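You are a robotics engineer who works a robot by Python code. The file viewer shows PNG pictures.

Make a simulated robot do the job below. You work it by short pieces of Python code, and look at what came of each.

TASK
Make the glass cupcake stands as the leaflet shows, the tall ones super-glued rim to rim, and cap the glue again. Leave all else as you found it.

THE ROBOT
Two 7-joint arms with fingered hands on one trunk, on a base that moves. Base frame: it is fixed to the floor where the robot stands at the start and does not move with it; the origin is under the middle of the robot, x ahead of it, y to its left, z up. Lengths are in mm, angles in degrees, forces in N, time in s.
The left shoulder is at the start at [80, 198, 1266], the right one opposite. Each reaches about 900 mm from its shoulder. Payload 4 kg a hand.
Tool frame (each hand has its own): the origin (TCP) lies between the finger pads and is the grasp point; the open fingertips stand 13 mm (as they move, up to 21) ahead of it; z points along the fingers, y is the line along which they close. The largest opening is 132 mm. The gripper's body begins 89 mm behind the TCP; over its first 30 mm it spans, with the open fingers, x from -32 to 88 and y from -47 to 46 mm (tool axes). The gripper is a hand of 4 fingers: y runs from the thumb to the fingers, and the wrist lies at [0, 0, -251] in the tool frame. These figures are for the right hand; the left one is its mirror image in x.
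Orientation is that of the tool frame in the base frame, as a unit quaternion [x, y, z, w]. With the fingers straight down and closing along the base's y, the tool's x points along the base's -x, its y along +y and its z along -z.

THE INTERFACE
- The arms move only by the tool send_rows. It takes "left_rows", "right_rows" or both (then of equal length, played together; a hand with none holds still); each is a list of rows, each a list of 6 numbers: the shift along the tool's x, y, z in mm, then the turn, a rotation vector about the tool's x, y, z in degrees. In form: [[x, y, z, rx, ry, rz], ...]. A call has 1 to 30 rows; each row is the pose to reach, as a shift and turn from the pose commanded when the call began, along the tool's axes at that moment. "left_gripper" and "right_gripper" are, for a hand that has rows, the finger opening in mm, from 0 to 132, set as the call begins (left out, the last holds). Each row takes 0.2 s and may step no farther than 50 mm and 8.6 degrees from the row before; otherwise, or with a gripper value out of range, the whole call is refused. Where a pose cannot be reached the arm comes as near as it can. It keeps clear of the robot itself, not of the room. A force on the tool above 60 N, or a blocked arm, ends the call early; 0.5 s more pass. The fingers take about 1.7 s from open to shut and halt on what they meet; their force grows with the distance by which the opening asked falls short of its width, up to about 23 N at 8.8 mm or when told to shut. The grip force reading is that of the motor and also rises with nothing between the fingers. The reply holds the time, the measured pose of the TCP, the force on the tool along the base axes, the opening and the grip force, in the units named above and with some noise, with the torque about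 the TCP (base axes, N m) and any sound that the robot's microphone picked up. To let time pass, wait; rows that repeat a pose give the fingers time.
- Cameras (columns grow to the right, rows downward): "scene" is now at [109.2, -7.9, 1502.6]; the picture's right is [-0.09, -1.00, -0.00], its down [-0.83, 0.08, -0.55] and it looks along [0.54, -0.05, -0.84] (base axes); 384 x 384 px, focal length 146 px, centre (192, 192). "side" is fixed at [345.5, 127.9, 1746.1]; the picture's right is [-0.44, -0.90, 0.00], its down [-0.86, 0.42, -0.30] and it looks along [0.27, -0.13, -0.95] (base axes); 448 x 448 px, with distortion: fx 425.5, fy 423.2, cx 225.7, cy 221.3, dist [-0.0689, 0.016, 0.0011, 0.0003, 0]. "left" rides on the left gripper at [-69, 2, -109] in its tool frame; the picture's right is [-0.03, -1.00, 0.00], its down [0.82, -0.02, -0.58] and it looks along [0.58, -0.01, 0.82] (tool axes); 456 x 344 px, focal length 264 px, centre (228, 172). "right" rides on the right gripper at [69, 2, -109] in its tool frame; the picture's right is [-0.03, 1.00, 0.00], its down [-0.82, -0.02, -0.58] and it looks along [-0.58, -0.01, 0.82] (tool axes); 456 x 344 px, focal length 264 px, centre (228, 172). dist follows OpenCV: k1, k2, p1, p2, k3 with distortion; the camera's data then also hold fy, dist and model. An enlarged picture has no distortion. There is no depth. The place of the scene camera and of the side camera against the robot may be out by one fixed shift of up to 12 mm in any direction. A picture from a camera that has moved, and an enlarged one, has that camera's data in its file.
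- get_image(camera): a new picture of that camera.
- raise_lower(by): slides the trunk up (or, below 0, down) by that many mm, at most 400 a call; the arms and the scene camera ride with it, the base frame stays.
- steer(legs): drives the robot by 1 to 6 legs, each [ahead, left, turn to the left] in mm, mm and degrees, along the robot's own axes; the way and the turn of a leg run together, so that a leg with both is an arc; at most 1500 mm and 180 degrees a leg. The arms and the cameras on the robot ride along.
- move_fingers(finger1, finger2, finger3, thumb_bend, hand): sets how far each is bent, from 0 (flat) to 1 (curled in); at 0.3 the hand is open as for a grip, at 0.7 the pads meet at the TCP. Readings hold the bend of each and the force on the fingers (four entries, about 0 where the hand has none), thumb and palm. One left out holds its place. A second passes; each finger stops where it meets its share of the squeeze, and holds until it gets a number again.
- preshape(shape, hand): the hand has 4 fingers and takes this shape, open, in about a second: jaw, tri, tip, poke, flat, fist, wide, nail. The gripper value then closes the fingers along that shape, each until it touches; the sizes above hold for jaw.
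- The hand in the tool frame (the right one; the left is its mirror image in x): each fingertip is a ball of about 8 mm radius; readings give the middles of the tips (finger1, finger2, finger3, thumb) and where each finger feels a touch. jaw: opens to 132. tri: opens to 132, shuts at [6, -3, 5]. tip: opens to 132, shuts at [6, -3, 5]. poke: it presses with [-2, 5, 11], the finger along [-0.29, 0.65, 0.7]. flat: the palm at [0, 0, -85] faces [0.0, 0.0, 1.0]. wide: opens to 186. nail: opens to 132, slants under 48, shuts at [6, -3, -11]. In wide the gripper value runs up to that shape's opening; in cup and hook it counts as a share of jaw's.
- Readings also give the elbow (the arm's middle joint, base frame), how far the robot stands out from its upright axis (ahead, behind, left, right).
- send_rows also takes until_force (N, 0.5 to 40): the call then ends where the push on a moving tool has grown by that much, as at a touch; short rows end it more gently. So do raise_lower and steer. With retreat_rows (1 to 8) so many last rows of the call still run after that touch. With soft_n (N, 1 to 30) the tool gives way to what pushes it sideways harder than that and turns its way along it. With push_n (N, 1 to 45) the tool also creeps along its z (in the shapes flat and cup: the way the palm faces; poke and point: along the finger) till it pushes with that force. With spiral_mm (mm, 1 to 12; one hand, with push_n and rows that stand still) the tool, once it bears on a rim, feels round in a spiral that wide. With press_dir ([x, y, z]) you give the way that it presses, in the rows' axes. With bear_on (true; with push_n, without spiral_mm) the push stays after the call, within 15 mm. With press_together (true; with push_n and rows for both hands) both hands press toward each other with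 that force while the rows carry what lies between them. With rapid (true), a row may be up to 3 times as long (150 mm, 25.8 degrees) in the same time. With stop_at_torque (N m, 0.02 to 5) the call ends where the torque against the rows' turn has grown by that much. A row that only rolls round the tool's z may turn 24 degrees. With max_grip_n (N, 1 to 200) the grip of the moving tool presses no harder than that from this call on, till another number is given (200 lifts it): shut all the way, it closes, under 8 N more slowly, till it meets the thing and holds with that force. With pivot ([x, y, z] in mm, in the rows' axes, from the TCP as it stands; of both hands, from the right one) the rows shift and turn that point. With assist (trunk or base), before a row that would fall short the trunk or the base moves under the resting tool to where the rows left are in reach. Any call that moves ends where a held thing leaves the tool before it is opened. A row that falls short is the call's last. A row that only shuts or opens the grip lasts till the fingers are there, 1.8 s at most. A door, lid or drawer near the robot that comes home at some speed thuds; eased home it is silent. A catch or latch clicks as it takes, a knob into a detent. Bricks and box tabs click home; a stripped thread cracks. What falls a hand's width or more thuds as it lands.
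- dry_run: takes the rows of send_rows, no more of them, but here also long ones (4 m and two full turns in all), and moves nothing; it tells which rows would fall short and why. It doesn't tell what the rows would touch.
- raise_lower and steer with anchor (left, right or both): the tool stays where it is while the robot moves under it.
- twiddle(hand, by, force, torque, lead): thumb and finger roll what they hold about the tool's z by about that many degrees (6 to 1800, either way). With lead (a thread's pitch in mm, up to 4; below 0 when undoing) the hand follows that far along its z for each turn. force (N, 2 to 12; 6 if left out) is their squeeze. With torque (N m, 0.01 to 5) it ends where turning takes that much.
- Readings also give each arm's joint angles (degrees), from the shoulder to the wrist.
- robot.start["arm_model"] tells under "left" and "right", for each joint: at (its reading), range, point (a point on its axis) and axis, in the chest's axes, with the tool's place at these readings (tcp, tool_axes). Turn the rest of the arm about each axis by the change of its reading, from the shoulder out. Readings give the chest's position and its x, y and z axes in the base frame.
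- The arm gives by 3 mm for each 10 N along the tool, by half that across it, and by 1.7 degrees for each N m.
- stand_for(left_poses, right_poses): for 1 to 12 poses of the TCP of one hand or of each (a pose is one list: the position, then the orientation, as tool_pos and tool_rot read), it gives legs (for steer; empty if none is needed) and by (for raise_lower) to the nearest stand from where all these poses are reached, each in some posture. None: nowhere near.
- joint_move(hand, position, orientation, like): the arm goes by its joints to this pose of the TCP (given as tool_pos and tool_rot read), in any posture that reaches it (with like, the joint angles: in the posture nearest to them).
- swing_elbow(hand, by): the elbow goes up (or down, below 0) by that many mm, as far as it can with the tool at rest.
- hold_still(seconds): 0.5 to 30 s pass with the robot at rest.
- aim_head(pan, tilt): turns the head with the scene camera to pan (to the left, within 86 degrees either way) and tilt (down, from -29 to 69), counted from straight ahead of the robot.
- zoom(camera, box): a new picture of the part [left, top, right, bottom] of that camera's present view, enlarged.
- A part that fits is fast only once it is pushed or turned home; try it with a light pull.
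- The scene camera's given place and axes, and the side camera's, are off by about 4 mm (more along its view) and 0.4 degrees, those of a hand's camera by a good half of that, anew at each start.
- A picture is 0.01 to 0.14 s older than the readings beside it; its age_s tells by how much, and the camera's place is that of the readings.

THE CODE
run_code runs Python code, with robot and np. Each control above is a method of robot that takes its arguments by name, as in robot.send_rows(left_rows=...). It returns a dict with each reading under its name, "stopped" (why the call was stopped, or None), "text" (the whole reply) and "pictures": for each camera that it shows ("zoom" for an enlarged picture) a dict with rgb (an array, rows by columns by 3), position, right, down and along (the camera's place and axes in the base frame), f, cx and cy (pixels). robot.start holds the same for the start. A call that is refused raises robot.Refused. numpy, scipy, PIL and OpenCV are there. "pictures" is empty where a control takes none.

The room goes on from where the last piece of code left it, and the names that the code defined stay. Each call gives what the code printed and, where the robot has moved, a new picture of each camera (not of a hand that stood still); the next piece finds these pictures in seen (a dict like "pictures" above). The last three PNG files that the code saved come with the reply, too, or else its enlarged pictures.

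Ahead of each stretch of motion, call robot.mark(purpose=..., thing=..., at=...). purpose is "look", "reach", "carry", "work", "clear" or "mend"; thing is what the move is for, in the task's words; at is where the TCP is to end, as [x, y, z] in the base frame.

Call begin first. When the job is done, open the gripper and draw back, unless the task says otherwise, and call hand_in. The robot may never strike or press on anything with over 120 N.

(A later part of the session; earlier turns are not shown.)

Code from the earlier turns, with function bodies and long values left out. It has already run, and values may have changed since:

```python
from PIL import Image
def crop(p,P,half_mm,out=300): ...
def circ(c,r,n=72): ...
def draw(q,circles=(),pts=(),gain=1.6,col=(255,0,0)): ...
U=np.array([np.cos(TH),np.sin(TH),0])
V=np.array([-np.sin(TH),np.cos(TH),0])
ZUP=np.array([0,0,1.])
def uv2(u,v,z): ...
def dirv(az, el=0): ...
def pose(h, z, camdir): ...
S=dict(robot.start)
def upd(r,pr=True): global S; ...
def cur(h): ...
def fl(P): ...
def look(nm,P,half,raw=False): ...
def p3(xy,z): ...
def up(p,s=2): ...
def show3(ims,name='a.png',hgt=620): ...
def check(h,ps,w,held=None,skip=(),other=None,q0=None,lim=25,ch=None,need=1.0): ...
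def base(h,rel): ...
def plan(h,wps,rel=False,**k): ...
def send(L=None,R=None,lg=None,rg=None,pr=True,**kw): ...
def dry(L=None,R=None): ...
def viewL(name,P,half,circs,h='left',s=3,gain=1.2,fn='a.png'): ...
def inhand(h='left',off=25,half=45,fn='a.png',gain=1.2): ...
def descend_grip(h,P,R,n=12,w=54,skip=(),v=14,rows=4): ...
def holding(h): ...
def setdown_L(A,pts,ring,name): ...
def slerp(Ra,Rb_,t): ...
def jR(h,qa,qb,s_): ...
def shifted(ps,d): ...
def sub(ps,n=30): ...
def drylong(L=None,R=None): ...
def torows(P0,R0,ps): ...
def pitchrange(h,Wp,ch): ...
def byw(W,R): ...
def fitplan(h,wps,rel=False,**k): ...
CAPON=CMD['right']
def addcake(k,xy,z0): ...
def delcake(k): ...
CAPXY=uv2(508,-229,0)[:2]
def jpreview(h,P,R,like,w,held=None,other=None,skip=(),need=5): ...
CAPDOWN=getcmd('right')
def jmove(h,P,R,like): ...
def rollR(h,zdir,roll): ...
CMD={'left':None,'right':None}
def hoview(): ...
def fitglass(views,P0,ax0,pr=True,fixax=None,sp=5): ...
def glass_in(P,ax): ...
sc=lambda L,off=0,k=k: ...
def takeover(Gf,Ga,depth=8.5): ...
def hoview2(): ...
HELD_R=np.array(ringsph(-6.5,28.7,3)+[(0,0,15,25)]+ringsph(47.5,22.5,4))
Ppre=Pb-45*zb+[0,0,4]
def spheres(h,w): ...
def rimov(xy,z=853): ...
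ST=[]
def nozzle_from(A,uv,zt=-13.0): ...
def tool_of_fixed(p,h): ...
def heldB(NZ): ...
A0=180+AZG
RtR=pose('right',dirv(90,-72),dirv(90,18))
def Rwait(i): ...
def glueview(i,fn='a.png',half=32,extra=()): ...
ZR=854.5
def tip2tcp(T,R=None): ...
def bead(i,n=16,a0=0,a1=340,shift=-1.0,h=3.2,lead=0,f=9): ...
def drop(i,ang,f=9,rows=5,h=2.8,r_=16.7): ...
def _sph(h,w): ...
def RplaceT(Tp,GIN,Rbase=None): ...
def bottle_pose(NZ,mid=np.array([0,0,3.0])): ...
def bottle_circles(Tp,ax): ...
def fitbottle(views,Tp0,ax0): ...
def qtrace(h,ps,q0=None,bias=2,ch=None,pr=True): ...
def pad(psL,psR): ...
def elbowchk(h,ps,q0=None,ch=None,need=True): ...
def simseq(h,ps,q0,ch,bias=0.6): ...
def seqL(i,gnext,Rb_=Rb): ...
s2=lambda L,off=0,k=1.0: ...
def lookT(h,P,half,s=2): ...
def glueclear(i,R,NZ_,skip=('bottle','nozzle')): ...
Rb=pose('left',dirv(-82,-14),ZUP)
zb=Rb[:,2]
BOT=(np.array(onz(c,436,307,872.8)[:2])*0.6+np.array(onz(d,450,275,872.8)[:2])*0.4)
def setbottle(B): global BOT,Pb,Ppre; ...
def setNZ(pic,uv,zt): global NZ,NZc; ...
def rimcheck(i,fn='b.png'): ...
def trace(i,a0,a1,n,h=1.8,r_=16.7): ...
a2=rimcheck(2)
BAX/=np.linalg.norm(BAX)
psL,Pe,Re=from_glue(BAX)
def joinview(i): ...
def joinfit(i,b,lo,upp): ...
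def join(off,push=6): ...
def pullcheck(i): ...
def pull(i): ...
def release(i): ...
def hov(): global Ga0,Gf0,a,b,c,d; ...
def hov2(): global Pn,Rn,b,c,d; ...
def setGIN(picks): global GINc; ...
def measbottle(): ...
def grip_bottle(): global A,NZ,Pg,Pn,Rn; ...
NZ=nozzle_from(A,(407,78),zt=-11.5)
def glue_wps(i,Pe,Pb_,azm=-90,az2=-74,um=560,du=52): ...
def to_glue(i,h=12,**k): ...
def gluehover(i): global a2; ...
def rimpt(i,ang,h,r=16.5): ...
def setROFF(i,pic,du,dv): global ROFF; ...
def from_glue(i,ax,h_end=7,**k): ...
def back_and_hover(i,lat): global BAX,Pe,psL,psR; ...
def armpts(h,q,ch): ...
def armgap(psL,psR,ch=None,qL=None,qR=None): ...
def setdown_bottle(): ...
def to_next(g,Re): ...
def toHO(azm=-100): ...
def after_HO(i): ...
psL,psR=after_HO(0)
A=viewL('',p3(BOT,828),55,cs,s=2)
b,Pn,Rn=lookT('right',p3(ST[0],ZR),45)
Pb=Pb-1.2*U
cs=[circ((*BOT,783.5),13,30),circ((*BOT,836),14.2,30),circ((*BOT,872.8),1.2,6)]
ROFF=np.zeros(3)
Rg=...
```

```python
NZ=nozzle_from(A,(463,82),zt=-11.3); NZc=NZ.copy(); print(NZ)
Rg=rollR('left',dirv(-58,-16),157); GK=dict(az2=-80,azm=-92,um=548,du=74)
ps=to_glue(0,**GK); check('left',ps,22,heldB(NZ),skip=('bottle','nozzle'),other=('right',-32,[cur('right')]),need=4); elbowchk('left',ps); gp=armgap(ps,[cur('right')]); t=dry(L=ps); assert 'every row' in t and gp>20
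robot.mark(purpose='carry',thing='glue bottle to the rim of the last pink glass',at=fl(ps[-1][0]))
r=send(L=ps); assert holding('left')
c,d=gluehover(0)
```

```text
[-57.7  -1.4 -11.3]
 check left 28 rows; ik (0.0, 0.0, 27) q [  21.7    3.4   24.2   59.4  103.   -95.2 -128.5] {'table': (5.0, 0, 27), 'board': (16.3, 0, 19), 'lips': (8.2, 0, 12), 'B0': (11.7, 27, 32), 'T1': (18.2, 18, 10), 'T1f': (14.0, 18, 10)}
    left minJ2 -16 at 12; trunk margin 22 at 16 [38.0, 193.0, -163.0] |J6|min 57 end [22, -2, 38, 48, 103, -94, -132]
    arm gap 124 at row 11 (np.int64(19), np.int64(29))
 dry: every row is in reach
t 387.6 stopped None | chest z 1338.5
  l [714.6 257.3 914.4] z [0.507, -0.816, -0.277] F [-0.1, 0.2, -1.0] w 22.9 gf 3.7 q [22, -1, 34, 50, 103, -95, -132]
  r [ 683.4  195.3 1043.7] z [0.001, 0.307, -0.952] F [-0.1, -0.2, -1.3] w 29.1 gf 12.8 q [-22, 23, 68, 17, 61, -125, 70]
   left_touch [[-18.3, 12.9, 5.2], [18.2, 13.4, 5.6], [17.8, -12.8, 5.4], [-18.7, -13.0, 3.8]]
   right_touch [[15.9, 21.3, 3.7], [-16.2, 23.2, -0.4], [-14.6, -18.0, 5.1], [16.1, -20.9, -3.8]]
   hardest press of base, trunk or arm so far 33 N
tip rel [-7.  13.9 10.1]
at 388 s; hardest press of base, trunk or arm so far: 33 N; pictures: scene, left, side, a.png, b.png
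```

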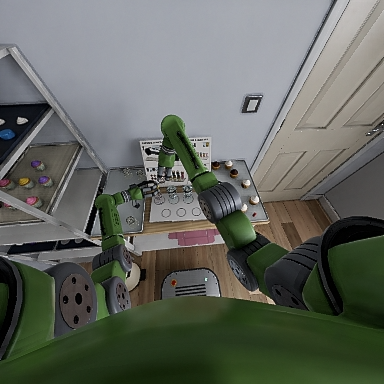

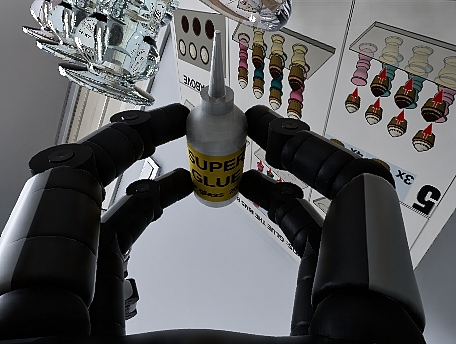

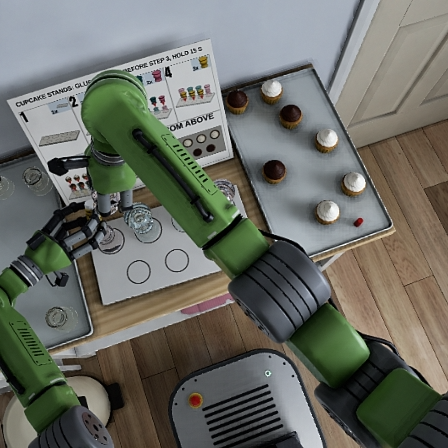

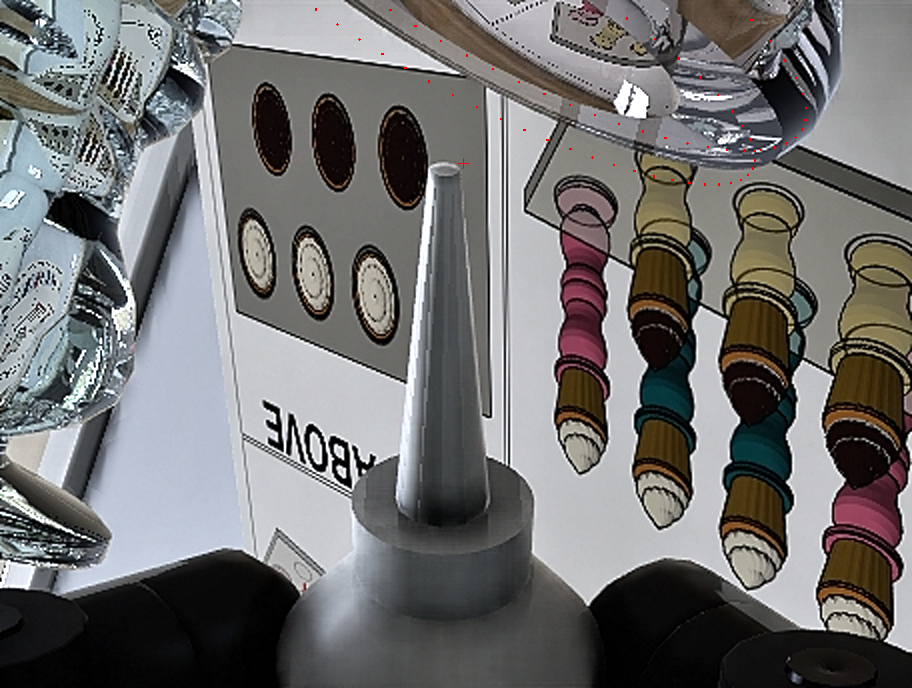

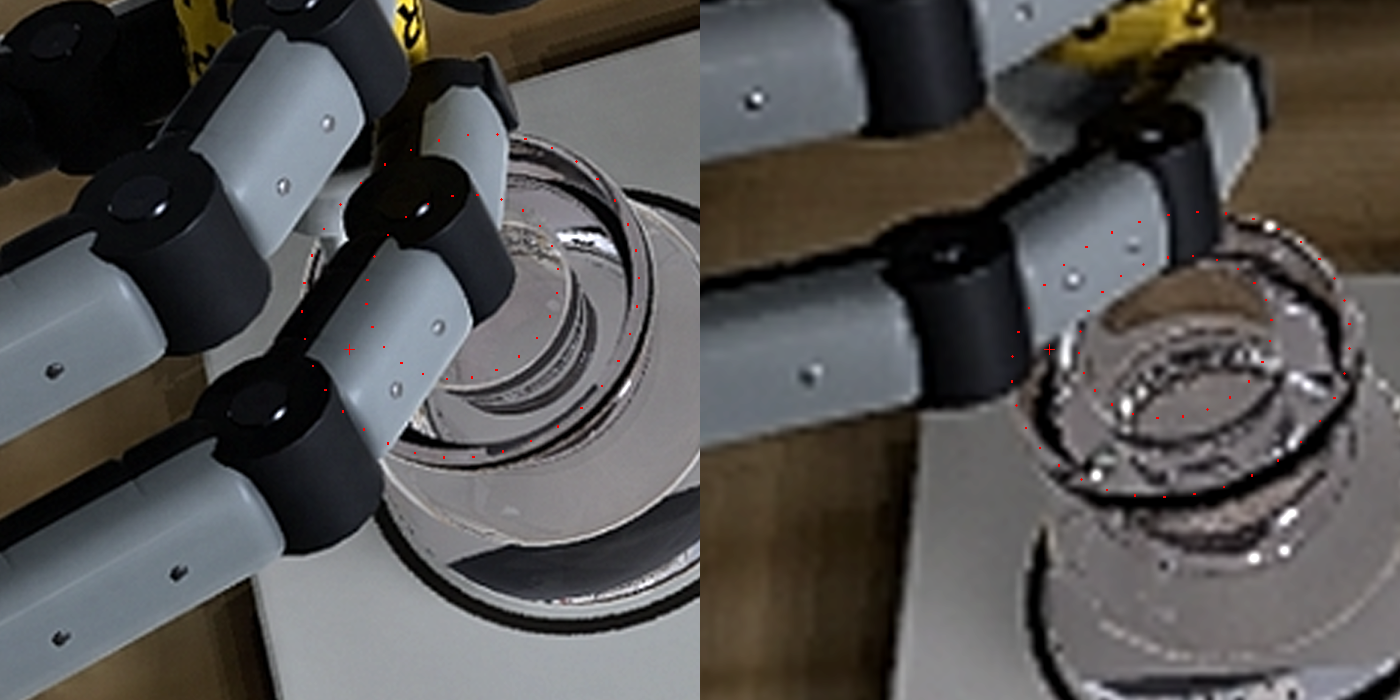

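```python
setROFF(0,a2,33,-23); setNZ(a2,(445,170),-11.5)
Image.fromarray(draw(a2,[circ(p3(ST[0],ZR)+ROFF,20.5,60),circ(p3(ST[0],ZR-3.5)+ROFF,22.5,60)],gain=1.4)).save('a.png')
```

```text
ROFF [ 1.   1.2 -2.1]
NZ [-57.4  -0.3 -11.5] NZc [-58.3  -2.2 -10. ]
at 388 s; hardest press of base, trunk or arm so far: 33 N; pictures: a.png
```

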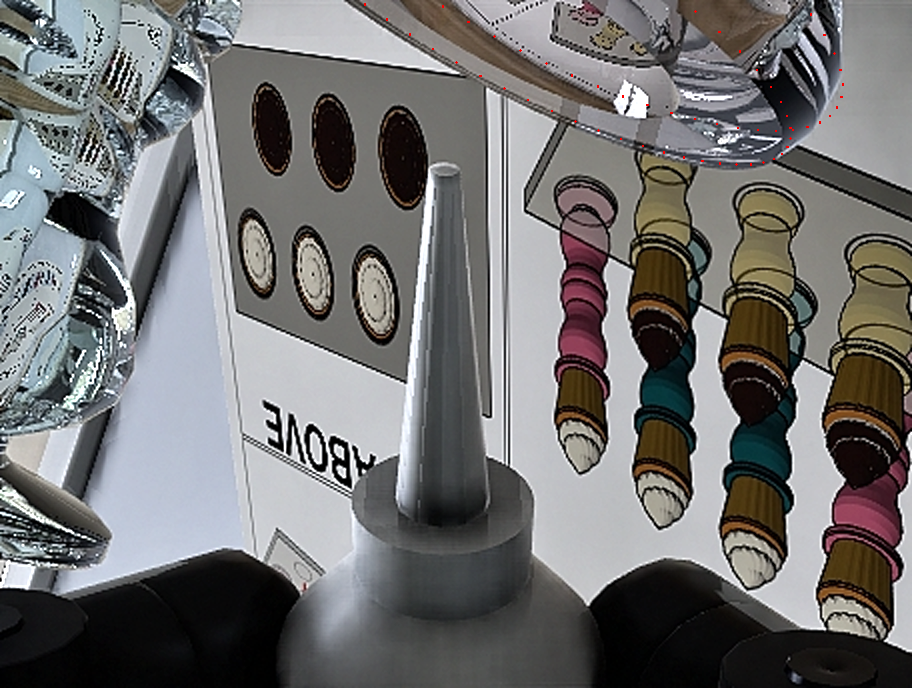

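```python
ps=plan('left',[(tip2tcp(rimpt(0,A0,1.9,16.7)),Rg,5)],W=1)
robot.mark(purpose='work',thing='super glue on the rim of the last pink glass',at=fl(ps[-1][0]))
r=send(L=ps); a3=rimcheck(0)
```

```text
t 388.9 stopped None | chest z 1338.5
  l [713.4 258.1 904.1] z [0.505, -0.818, -0.276] F [-0.9, 0.0, 0.6] w 22.9 gf 3.6 q [22, 1, 33, 49, 104, -94, -134]
  r [ 683.4  195.3 1043.7] z [0.001, 0.307, -0.952] F [0.0, 0.2, -1.2] w 29.0 gf 12.4 q [-22, 23, 68, 17, 61, -125, 70]
   left_touch [[-17.5, 13.1, 5.4], [17.5, 13.9, 5.9], [18.0, -13.0, 6.4], [-19.1, -13.4, 3.7]]
   right_touch [[16.1, 21.0, 3.2], [-14.8, 23.5, 0.5], [-14.1, -19.0, 5.9], [16.5, -21.1, -3.7]]
   hardest press of base, trunk or arm so far 33 N
tip rel [-8.5 14.2  0.9] r 16.5
at 389 s; hardest press of base, trunk or arm so far: 33 N; pictures: scene, left, side, b.png
```

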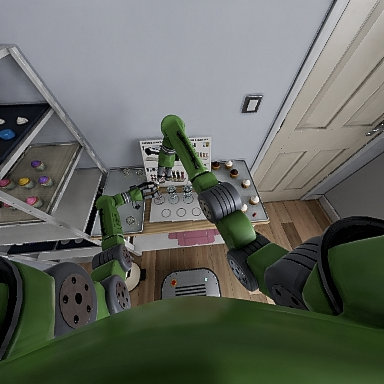

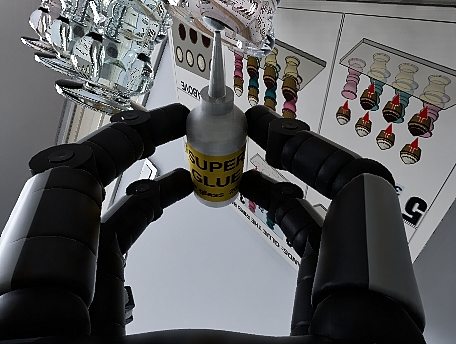

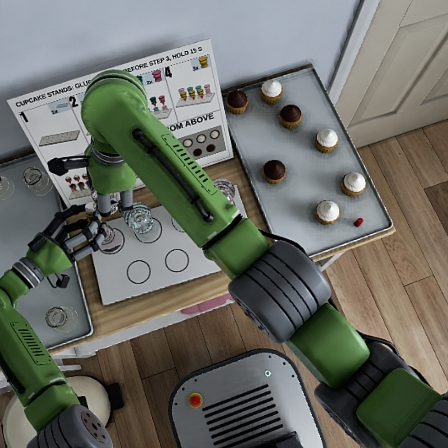

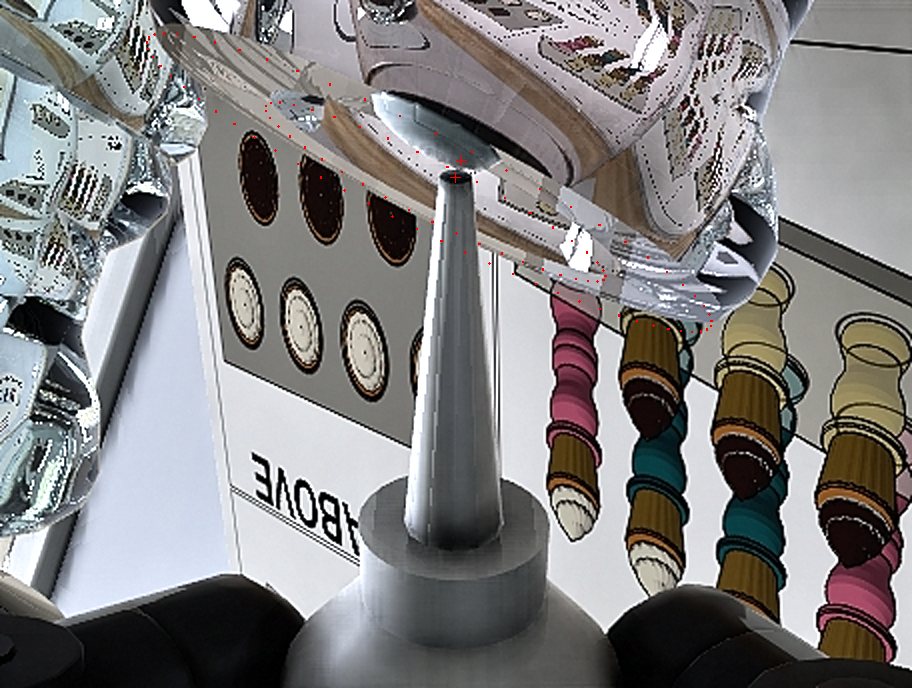

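```python
robot.mark(purpose='work',thing='super glue round the rim of the last pink glass',at=fl(tip2tcp(rimpt(0,A0+350,1.8))))
r=trace(0,A0,A0+350,23,h=1.7); a3=rimcheck(0)
t=back_and_hover(0,0.008); gp=armgap(psL,psR)
```

```text
check left 23 rows; ik (0.0, 0.0, 22) q [  22.1    6.2   20.    58.7  103.2  -94.9 -130.8] {'B0': (14.5, 22, 30), 'T1': (16.2, 8, 5), 'T1f': (15.8, 8, 5)}
t 394.0 stopped None | chest z 1338.5
  l [716.3 259.  904.1] z [0.505, -0.818, -0.276] F [0.6, 0.9, -0.3] w 22.9 gf 3.8 q [22, 2, 32, 49, 104, -94, -134]
  r [ 683.2  195.2 1043.8] z [-0.0, 0.308, -0.951] F [0.0, -0.7, -1.4] w 29.0 gf 11.4 q [-22, 23, 68, 17, 61, -125, 70]
   left_touch [[-18.1, 13.1, 4.8], [18.7, 13.1, 6.5], [18.1, -13.1, 6.2], [-19.3, -13.0, 4.4]]
   right_touch [[16.5, 20.3, 2.5], [-16.6, 23.4, 0.7], [-15.5, -19.3, 6.1], [16.7, -21.0, -3.4]]
   hardest press of base, trunk or arm so far 33 N
tip rel [-5.8 17.   2.1] r 17.9
[687.8 256.1 916. ]
26
 check left 26 rows; ik (0.0, 0.0, 25) q [-32.3   8.8  24.1  31.1 108.4 -55.7  -7.7] {'table': (8.4, 25, 27), 'board': (20.9, 25, 19), 'lips': (11.7, 25, 12), 'B0': (3.0, 0, 32), 'T1': (19.5, 9, 11), 'T1f': (15.0, 9, 11)}
 check right 26 rows; ik (0.0, 0.0, 25) q [ -35.7   48.9   17.9   25.1   34.7 -112.    72.3] {'B0': (9.4, 25, 43)}
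    left minJ2 -14 at 14; trunk margin 26 at 11 [40.0, 196.0, -163.0] |J6|min 56 end [-32, 8, 34, 19, 112, -56, -13]
    right minJ2 23 at 0; trunk margin 38 at 25 [181.0, 124.0, -110.0] |J6|min 106 end [-36, 49, 25, 14, 32, -106, 70]
 dry: every row is in reach
    arm gap 83 at row 25 (np.int64(9), np.int64(9))
at 394 s; hardest press of base, trunk or arm so far: 33 N; pictures: scene, side, b.png
```

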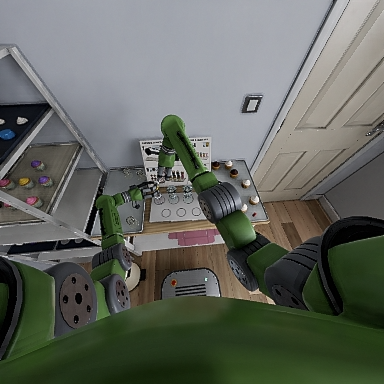

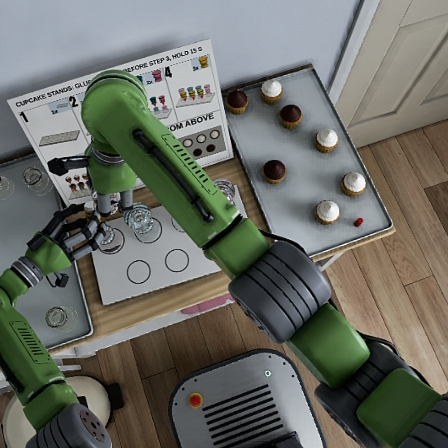

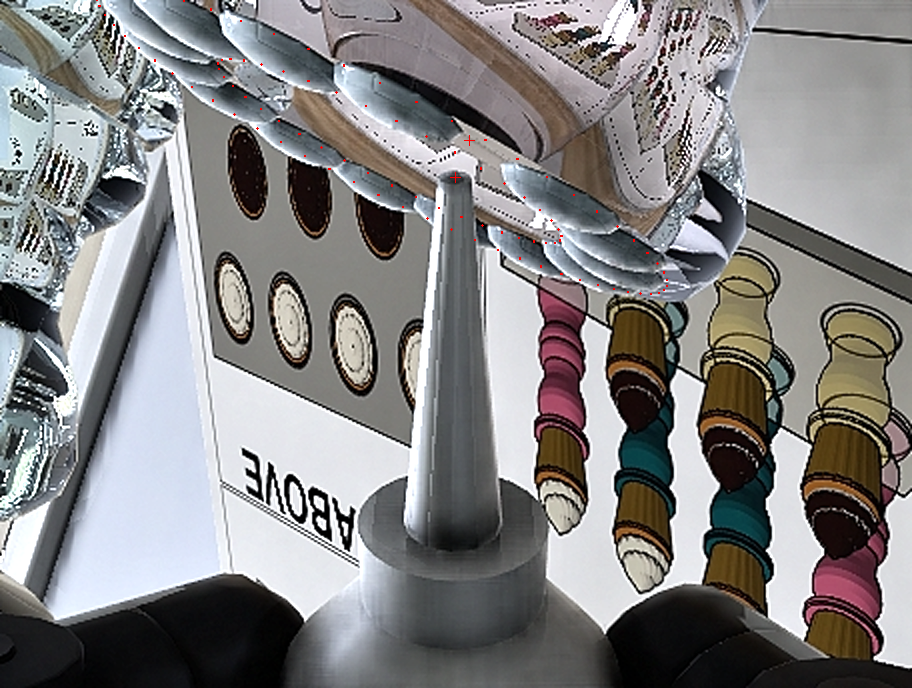

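```python
robot.mark(purpose='carry',thing='glue bottle back to its place; upper pink glass over the glued rim',at=fl(Pe))
r=send(L=psL,R=psR); assert holding('left') and holding('right')
b,c,d=joinview(0)
Al,Pn,Rn=lookT('left',p3(BOT,838),55); bc=bottle_circles(Pn+Rn@NZ,Rn@BAX); Image.fromarray(draw(Al,[bc[k][::3] for k in bc],gain=1.2)).save('c.png')
```

```text
t 399.7 stopped None | chest z 1342.6
  l [ 527.7 -136.8  822.5] z [0.136, -0.958, -0.252] F [0.0, -0.5, -0.4] w 23.6 gf 4.1 q [-33, 8, 32, 19, 113, -56, -14]
  r [687.2 255.6 915.1] z [0.02, -0.026, -0.999] F [0.2, 0.5, -1.7] w 29.0 gf 11.3 q [-36, 48, 24, 16, 32, -107, 70]
   left_touch [[-18.7, 12.8, 3.1], [18.2, 14.4, 6.4], [17.4, -13.0, 5.9], [-19.0, -14.0, 4.1]]
   right_touch [[16.5, 21.0, 4.2], [-16.3, 23.4, 0.0], [-15.0, -18.2, 5.9], [14.7, -21.3, -3.9]]
   hardest press of base, trunk or arm so far 33 N
now [687.1 255.8 914.5] read [687.2 255.6 915.1] cmd [687.8 256.1 916. ]
at 400 s; hardest press of base, trunk or arm so far: 33 N; pictures: scene, right, left, side, a.png, b.png, c.png
```

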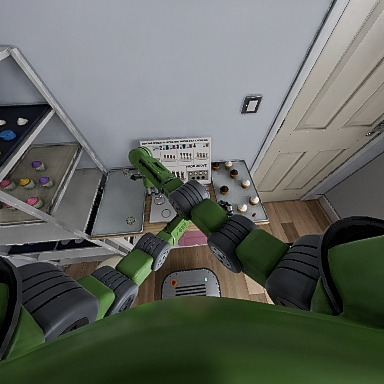

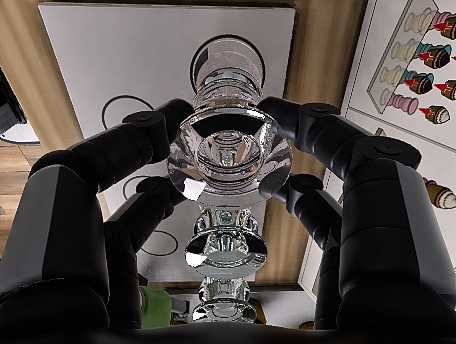

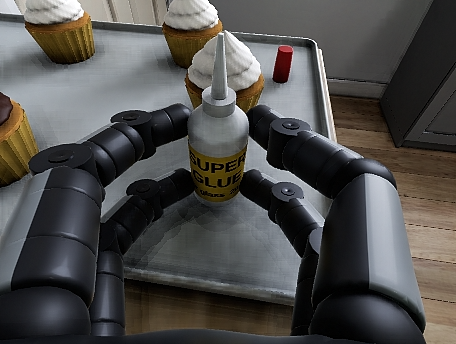

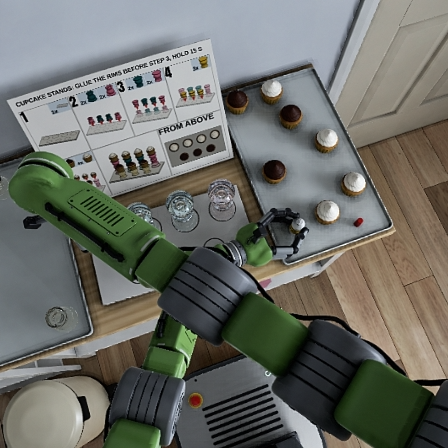

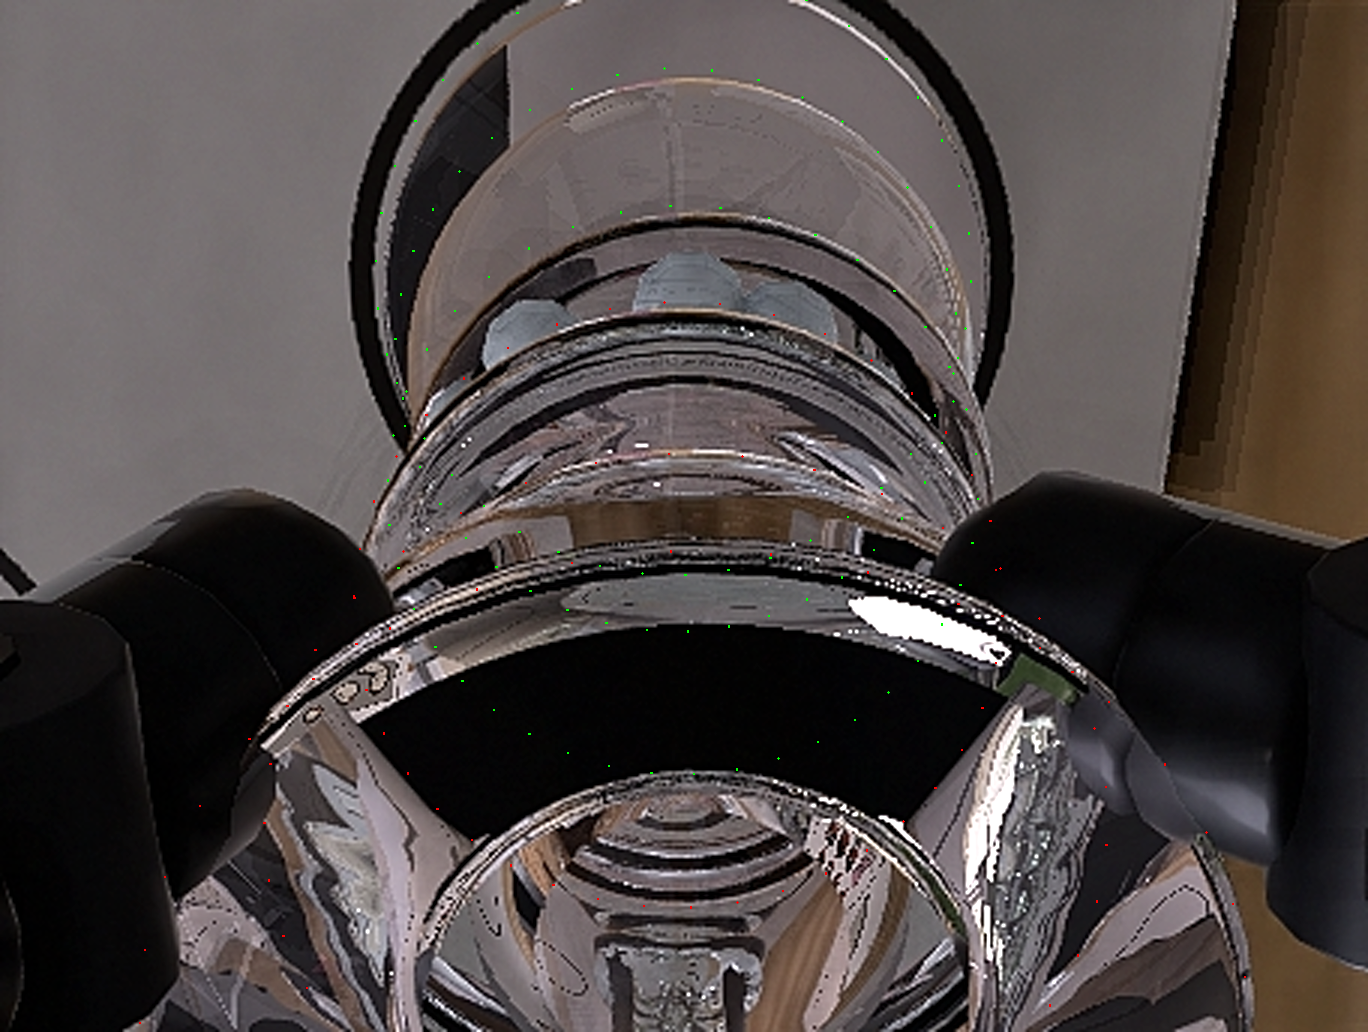

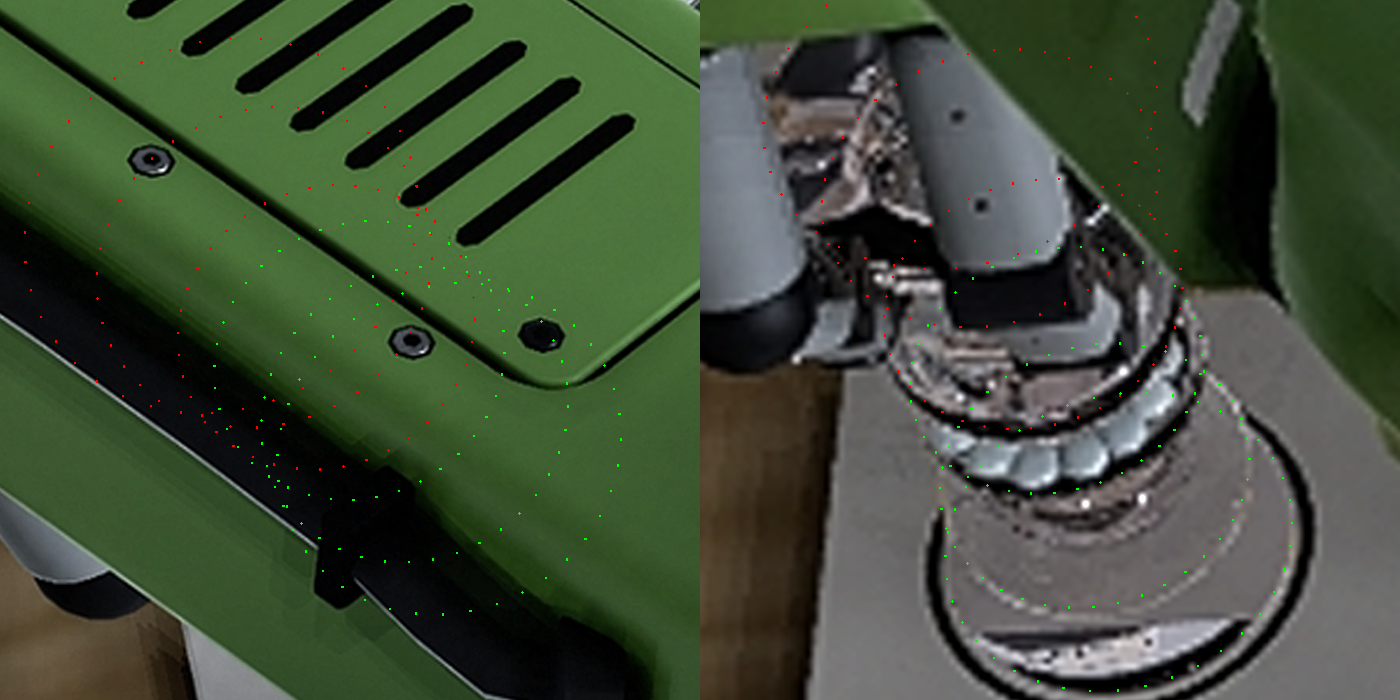

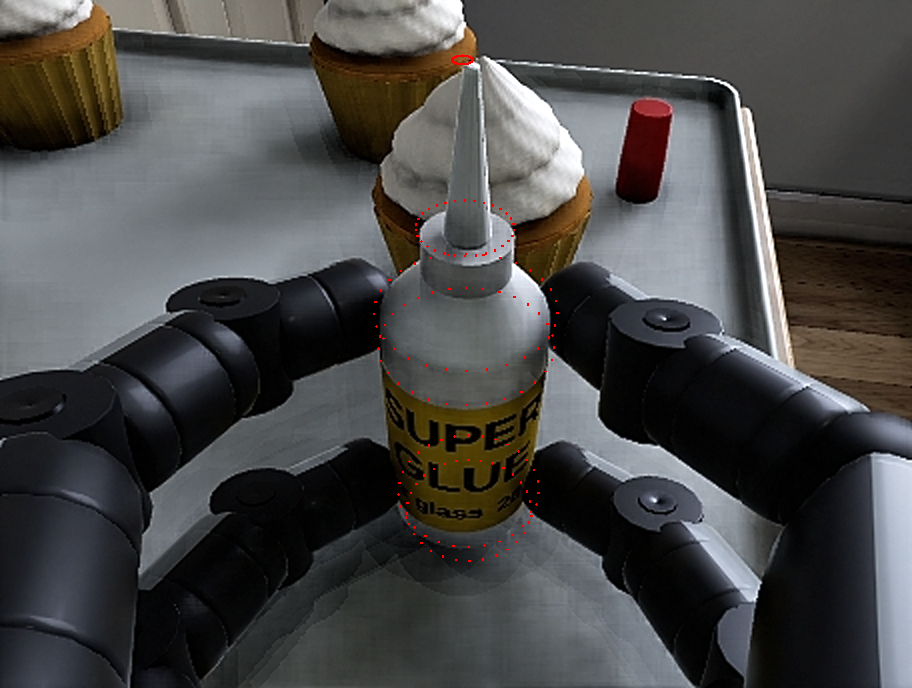

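```python
off=joinfit(0,b,{'foot':[(386,280),(420,125),(520,22),(900,60),(985,270)],'rim':[(695,212),(540,258),(860,262),(440,365),(955,368)],'belly':[(690,78)]},
 {'rim':[(685,310),(540,342),(860,352),(410,458),(965,462)],'foot':[(695,540),(410,608),(1000,605),(270,722),(1130,718),(1250,1000),(180,890)]})
assert np.linalg.norm(off[:2])<3
P0,R0=base('left',False)
robot.mark(purpose='carry',thing='glue bottle, set down',at=fl(P0-[0,0,7]))
r=send(L=plan('left',[(P0-[0,0,12.5],R0,2.5)],W=1),until_force=2.5); assert r['stopped']
join(off); r=upd(robot.hold_still(seconds=17))
b,c,d=joinview(0)
Al,Pn,Rn=lookT('left',p3(BOT,838),55); Image.fromarray(draw(Al,cs,gain=1.2)).save('c.png')
```

```text
foot [692.  255.2 792.8] axis [-0.0, 0.001, 1.0] res [-0.2  0.1 -0.5 -0.3 -0.   0.2  0.3  0.2  0.4  0.3 -1.1]
foot [690.7 255.  925.1] axis [0.003, 0.006, -1.0] res [-0.2 -0.   0.2  0.3  0.2  0.1  0.2  0.2 -0.2 -0.5 -0.5 -0.8]
lower rim [692.  255.3 853.1] upper rim [690.8 255.3 864.8] offset [  1.2  -0.1 -11.7]
t 401.4 stopped stopped in row 6 (left hand): the force on the tool changed by as much as was asked; the commanded pose now lies on the row's line, as far along as the tool got | chest z 1342.5
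  l [ 528.9 -137.2  816. ] z [0.136, -0.958, -0.252] F [-0.2, -0.4, -0.1] w 23.7 gf 3.3 q [-32, 10, 29, 19, 114, -56, -15]
  r [687.5 255.4 915.2] z [0.02, -0.026, -0.999] F [0.4, 0.9, -2.4] w 29.0 gf 11.7 q [-36, 48, 24, 16, 32, -107, 70]
   left_touch [[-18.4, 13.4, 4.2], [18.0, 13.1, 5.9], [18.6, -12.7, 5.6], [-19.1, -14.0, 4.2]]
   right_touch [[15.8, 20.9, 3.9], [-16.1, 23.7, -0.6], [-15.2, -19.6, 6.4], [14.5, -21.0, -3.3]]
   hardest press of base, trunk or arm so far 33 N
   stopped in row 6 (left hand) the force on the tool changed by as much as was asked; the commanded pose now lies on the row's line, as far along as the tool got
t 403.4 stopped stopped in row 7 (right hand): the force on the tool changed by as much as was asked; the commanded pose now lies on the row's line, as far along as the tool got | chest z 1342.5
  l [ 529.2 -136.2  814.2] z [0.139, -0.958, -0.251] F [-0.4, 0.3, 0.1] w 23.7 gf 3.5 q [-32, 10, 30, 19, 114, -56, -15]
  r [687.7 254.7 902.8] z [0.017, -0.029, -0.999] F [0.0, 0.3, -2.8] w 28.9 gf 12.0 q [-36, 49, 21, 16, 31, -104, 69]
   left_touch [[-18.1, 13.1, 4.2], [18.1, 13.0, 5.7], [18.0, -12.5, 5.8], [-18.7, -14.9, 3.5]]
   right_touch [[15.8, 20.8, 3.7], [-16.3, 22.2, -0.1], [-15.2, -19.5, 6.1], [15.0, -21.0, -4.3]]
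   hardest press of base, trunk or arm so far 33 N
   stopped in row 7 (right hand) the force on the tool changed by as much as was asked; the commanded pose now lies on the row's line, as far along as the tool got
t 404.9 stopped None | chest z 1342.4
  l [ 528.7 -136.4  814.5] z [0.136, -0.958, -0.252] F [1.0, 0.6, 0.5] w 23.1 gf 3.5 q [-32, 10, 29, 19, 114, -56, -15]
  r [689.2 255.8 901.6] z [0.019, -0.027, -0.999] F [-1.9, -1.4, 4.4] w 29.0 gf 12.2 q [-36, 50, 20, 16, 30, -104, 68]
   left_mean force [-0.17, 0.16, 0.22]
   left_touch [[-18.2, 12.7, 3.2], [18.2, 13.5, 5.8], [18.1, -13.9, 5.7], [-17.3, -12.8, 4.4]]
   right_mean force [-2.09, -0.73, 3.83]
   right_still pressing with 6
   right_touch [[16.4, 20.8, 3.5], [-15.8, 23.2, 1.2], [-14.7, -19.2, 8.2], [15.2, -20.5, -3.8]]
   hardest press of base, trunk or arm so far 33 N
[-0.06, 0.05, 0.03] [[17.8, 21.0, 4.0], [-18.2, 21.5, 4.9], [-18.5, -18.9, 3.3], [17.9, -22.1, 4.7]]
t 421.9 stopped None | chest z 1342.4
  l [ 528.8 -136.3  814.4] z [0.136, -0.959, -0.25] F [0.1, -1.0, 0.1] w 25.1 gf 3.1 q [-32, 10, 29, 19, 114, -56, -15]
  r [689.6 256.1 901.5] z [0.019, -0.027, -0.999] F [-0.7, -0.5, 3.7] w 29.0 gf 11.9 q [-36, 50, 19, 16, 30, -104, 68]
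   left_mean force [-0.01, -0.01, -0.24]
   left_touch [[-18.3, 13.1, 3.7], [17.8, 14.3, 6.2], [17.8, -13.2, 5.8], [-18.9, -13.0, 3.4]]
   right_mean force [-1.15, -0.81, 3.46]
   right_still pressing with 6
   right_touch [[16.1, 20.6, 5.8], [-15.7, 22.7, 0.5], [-14.2, -17.9, 8.3], [15.0, -21.2, -4.1]]
   hardest press of base, trunk or arm so far 33 N
now [688.8 255.6 901.1] read [689.6 256.1 901.5] cmd None
at 422 s; hardest press of base, trunk or arm so far: 33 N; pictures: scene, right, left, side, a.png, b.png, c.png
```

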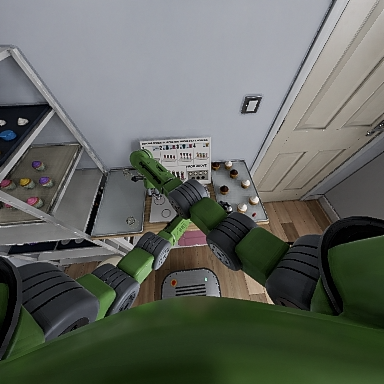

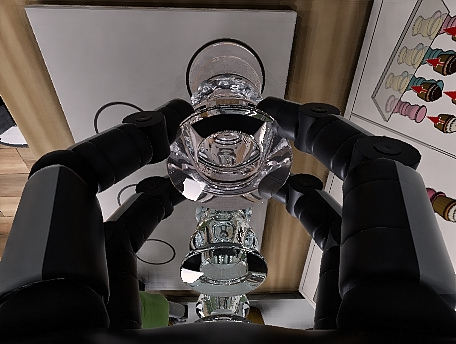

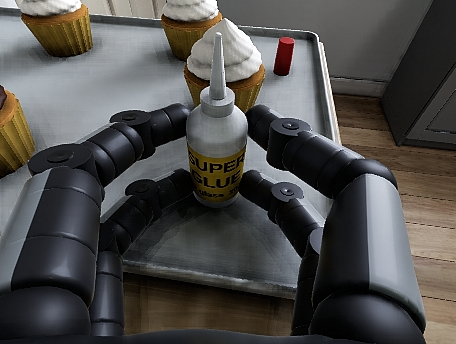

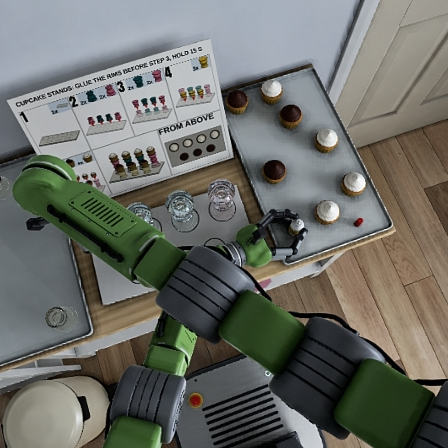

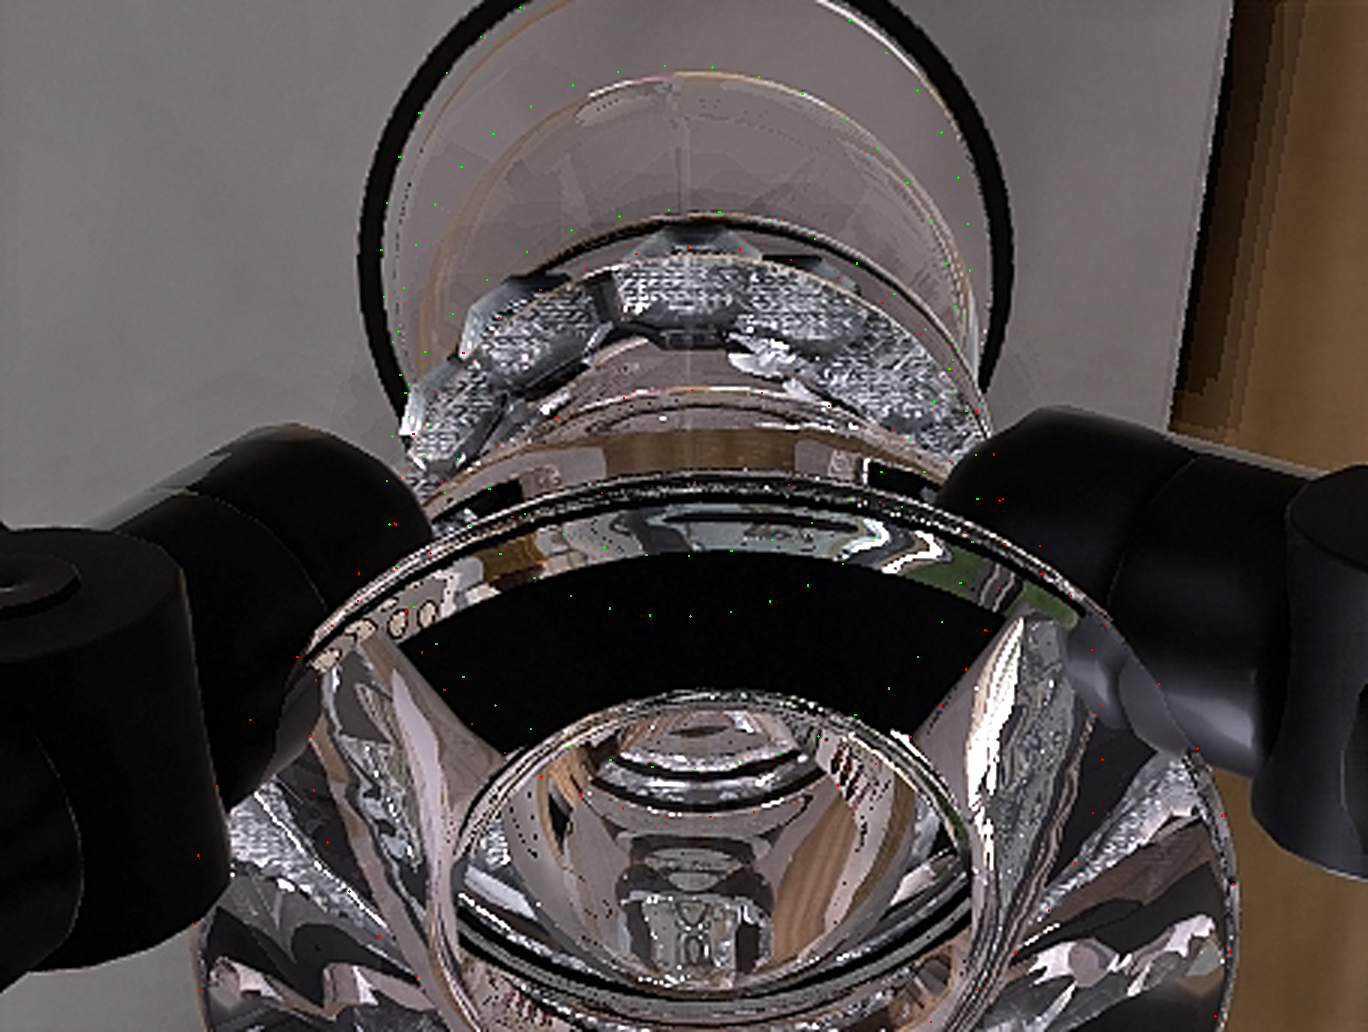

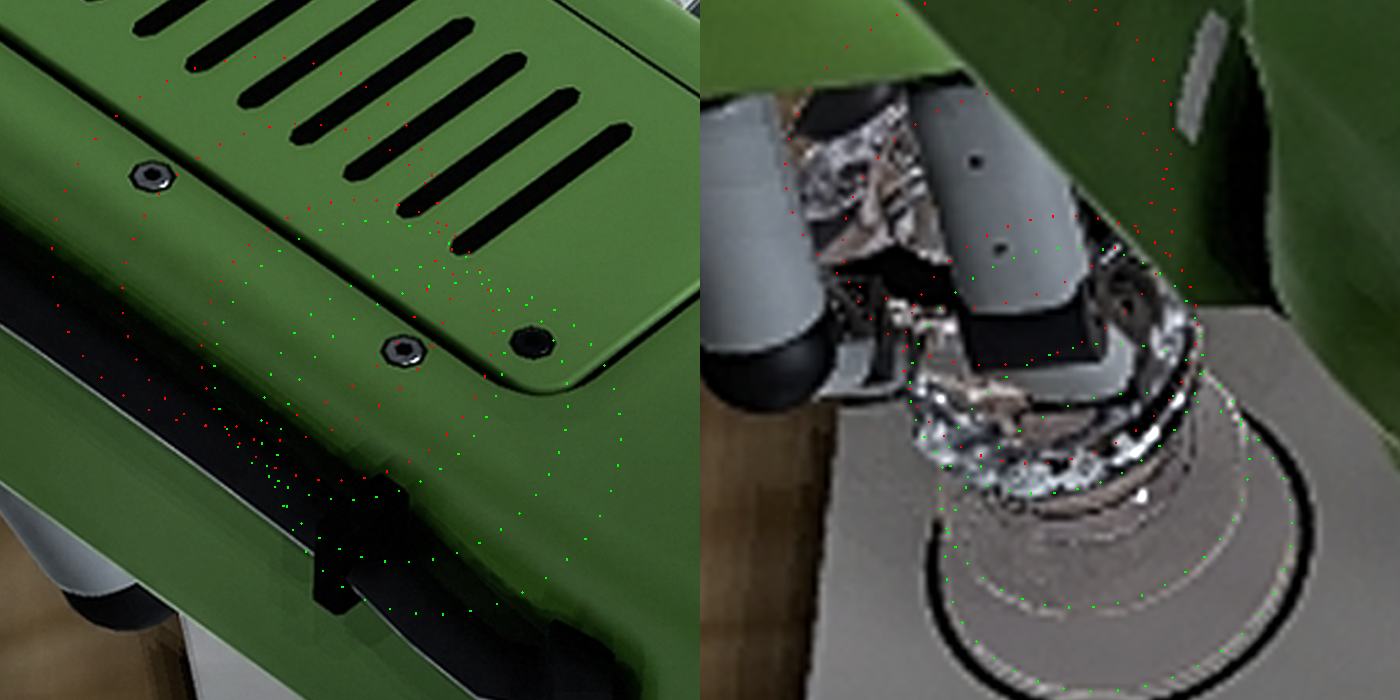

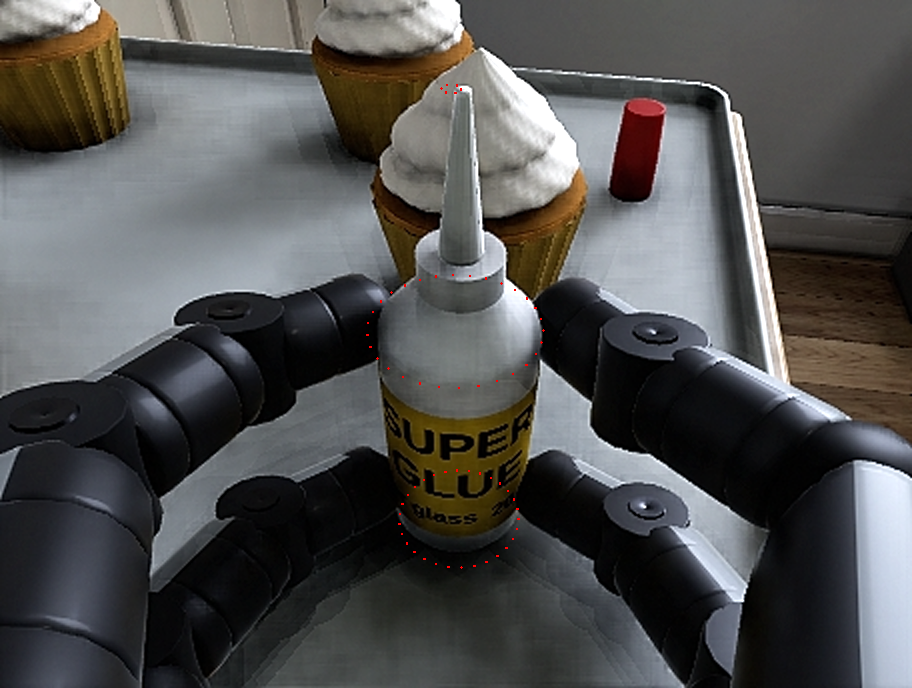

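```python
P0=cur('right')[0]
robot.mark(purpose='work',thing='glued stand, light pull to check the joint',at=fl(P0+[0,0,2]))
upd(robot.send_rows(right_rows=[[0,0,-3.5,0,0,0],[0,0,-6.5,0,0,0]]+[[0,0,-6.5,0,0,0]]*6)); CMD['right']=None
F=S['right_mean force']; print('pull',F,cur('right')[0]-P0)
assert F[2]<-2.6
release(0)
C=p3(CAPXY,797)
c=crop(look('side',C,40),C,40,700); d=crop(look('scene',C,40),C,40,700); e=up(look('left',C,30),2)
cc=[circ((*CAPXY,783.5),7.3,24),circ((*CAPXY,811.5),6,24)]
show3([draw(x,cc,gain=1.3) for x in (c,d)],'a.png',700); Image.fromarray(draw(e,cc,gain=1.3)).save('b.png')
print(CAPDOWN,CAPON)
```

```text
t 424.0 stopped None | chest z 1342.8
  l [ 529.2 -136.2  814.2] z [0.137, -0.959, -0.249] F [-0.6, 0.1, -1.0] w 25.0 gf 3.8 q [-32, 10, 30, 19, 114, -56, -15]
  r [689.5 256.2 902.6] z [0.019, -0.027, -0.999] F [0.6, -0.2, -4.1] w 28.7 gf 11.5 q [-36, 50, 21, 16, 31, -104, 69]
   left_mean force [0.09, 0.0, -0.24]
   left_touch [[-17.9, 13.2, 3.1], [17.6, 13.4, 6.0], [17.3, -13.3, 6.3], [-18.7, -13.1, 2.6]]
   right_mean force [-0.02, -0.03, -3.21]
   right_touch [[15.3, 20.8, 4.9], [-16.5, 23.2, 0.2], [-14.6, -18.4, 6.0], [15.2, -22.0, -3.7]]
   hardest press of base, trunk or arm so far 33 N
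pull [-0.02, -0.03, -3.21] [-0.1  0.1  1.1]
t 425.4 stopped stopped in row 4 (right hand): the force on the tool changed by as much as was asked; the commanded pose now lies on the row's line, as far along as the tool got | chest z 1342.4
  l [ 529.  -136.1  814.3] z [0.135, -0.959, -0.249] F [0.2, -0.6, -0.2] w 25.0 gf 3.7 q [-32, 10, 29, 19, 114, -56, -15]
  r [689.4 254.8 903.2] z [0.017, -0.029, -0.999] F [-0.4, 0.9, -0.6] w 28.7 gf 11.8 q [-36, 51, 19, 16, 30, -104, 68]
   left_touch [[-17.9, 13.1, 3.4], [18.4, 13.9, 6.0], [18.1, -12.5, 6.6], [-18.0, -13.4, 2.3]]
   right_touch [[15.9, 20.9, 3.7], [-15.6, 22.8, -0.4], [-14.6, -19.4, 7.2], [14.5, -22.0, -4.3]]
   hardest press of base, trunk or arm so far 33 N
   stopped in row 4 (right hand) the force on the tool changed by as much as was asked; the commanded pose now lies on the row's line, as far along as the tool got
t 426.8 stopped None | chest z 1342.4
  l [ 529.1 -136.2  814.3] z [0.135, -0.959, -0.249] F [-0.2, 0.3, 1.0] w 25.0 gf 3.4 q [-32, 10, 29, 19, 114, -56, -15]
  r [689.3 254.6 903. ] z [0.019, -0.027, -0.999] F [0.1, 0.3, 0.1] w 65.5 gf 0.0 q [-36, 50, 20, 16, 30, -104, 68]
   left_mean force [0.24, -0.25, -0.34]
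   left_touch [[-18.2, 12.9, 3.4], [18.2, 14.3, 5.5], [18.6, -13.6, 5.8], [-19.7, -12.8, 2.8]]
   right_mean force [0.0, 0.16, -0.12]
   hardest press of base, trunk or arm so far 33 N
   tips [[18.4, 40.5, 5.0], [-17.7, 40.4, 5.3], [-17.6, -40.0, 4.2], [19.0, -40.2, 5.5]] ff [0.1, 0.0, 0.0, 0.0, 0.1, 0.0]
(array([ 479.4, -301.4,  805. ]), array([[ 0.,  1.,  0.],
       [ 1., -0.,  0.],
       [ 0.,  0., -1.]])) (array([ 524.9, -153.4,  872.8]), array([[ 0.,  1., -0.],
       [ 1., -0.,  0.],
       [ 0., -0., -1.]]))
at 427 s; hardest press of base, trunk or arm so far: 33 N; pictures: scene, right, side, a.png, b.png
```

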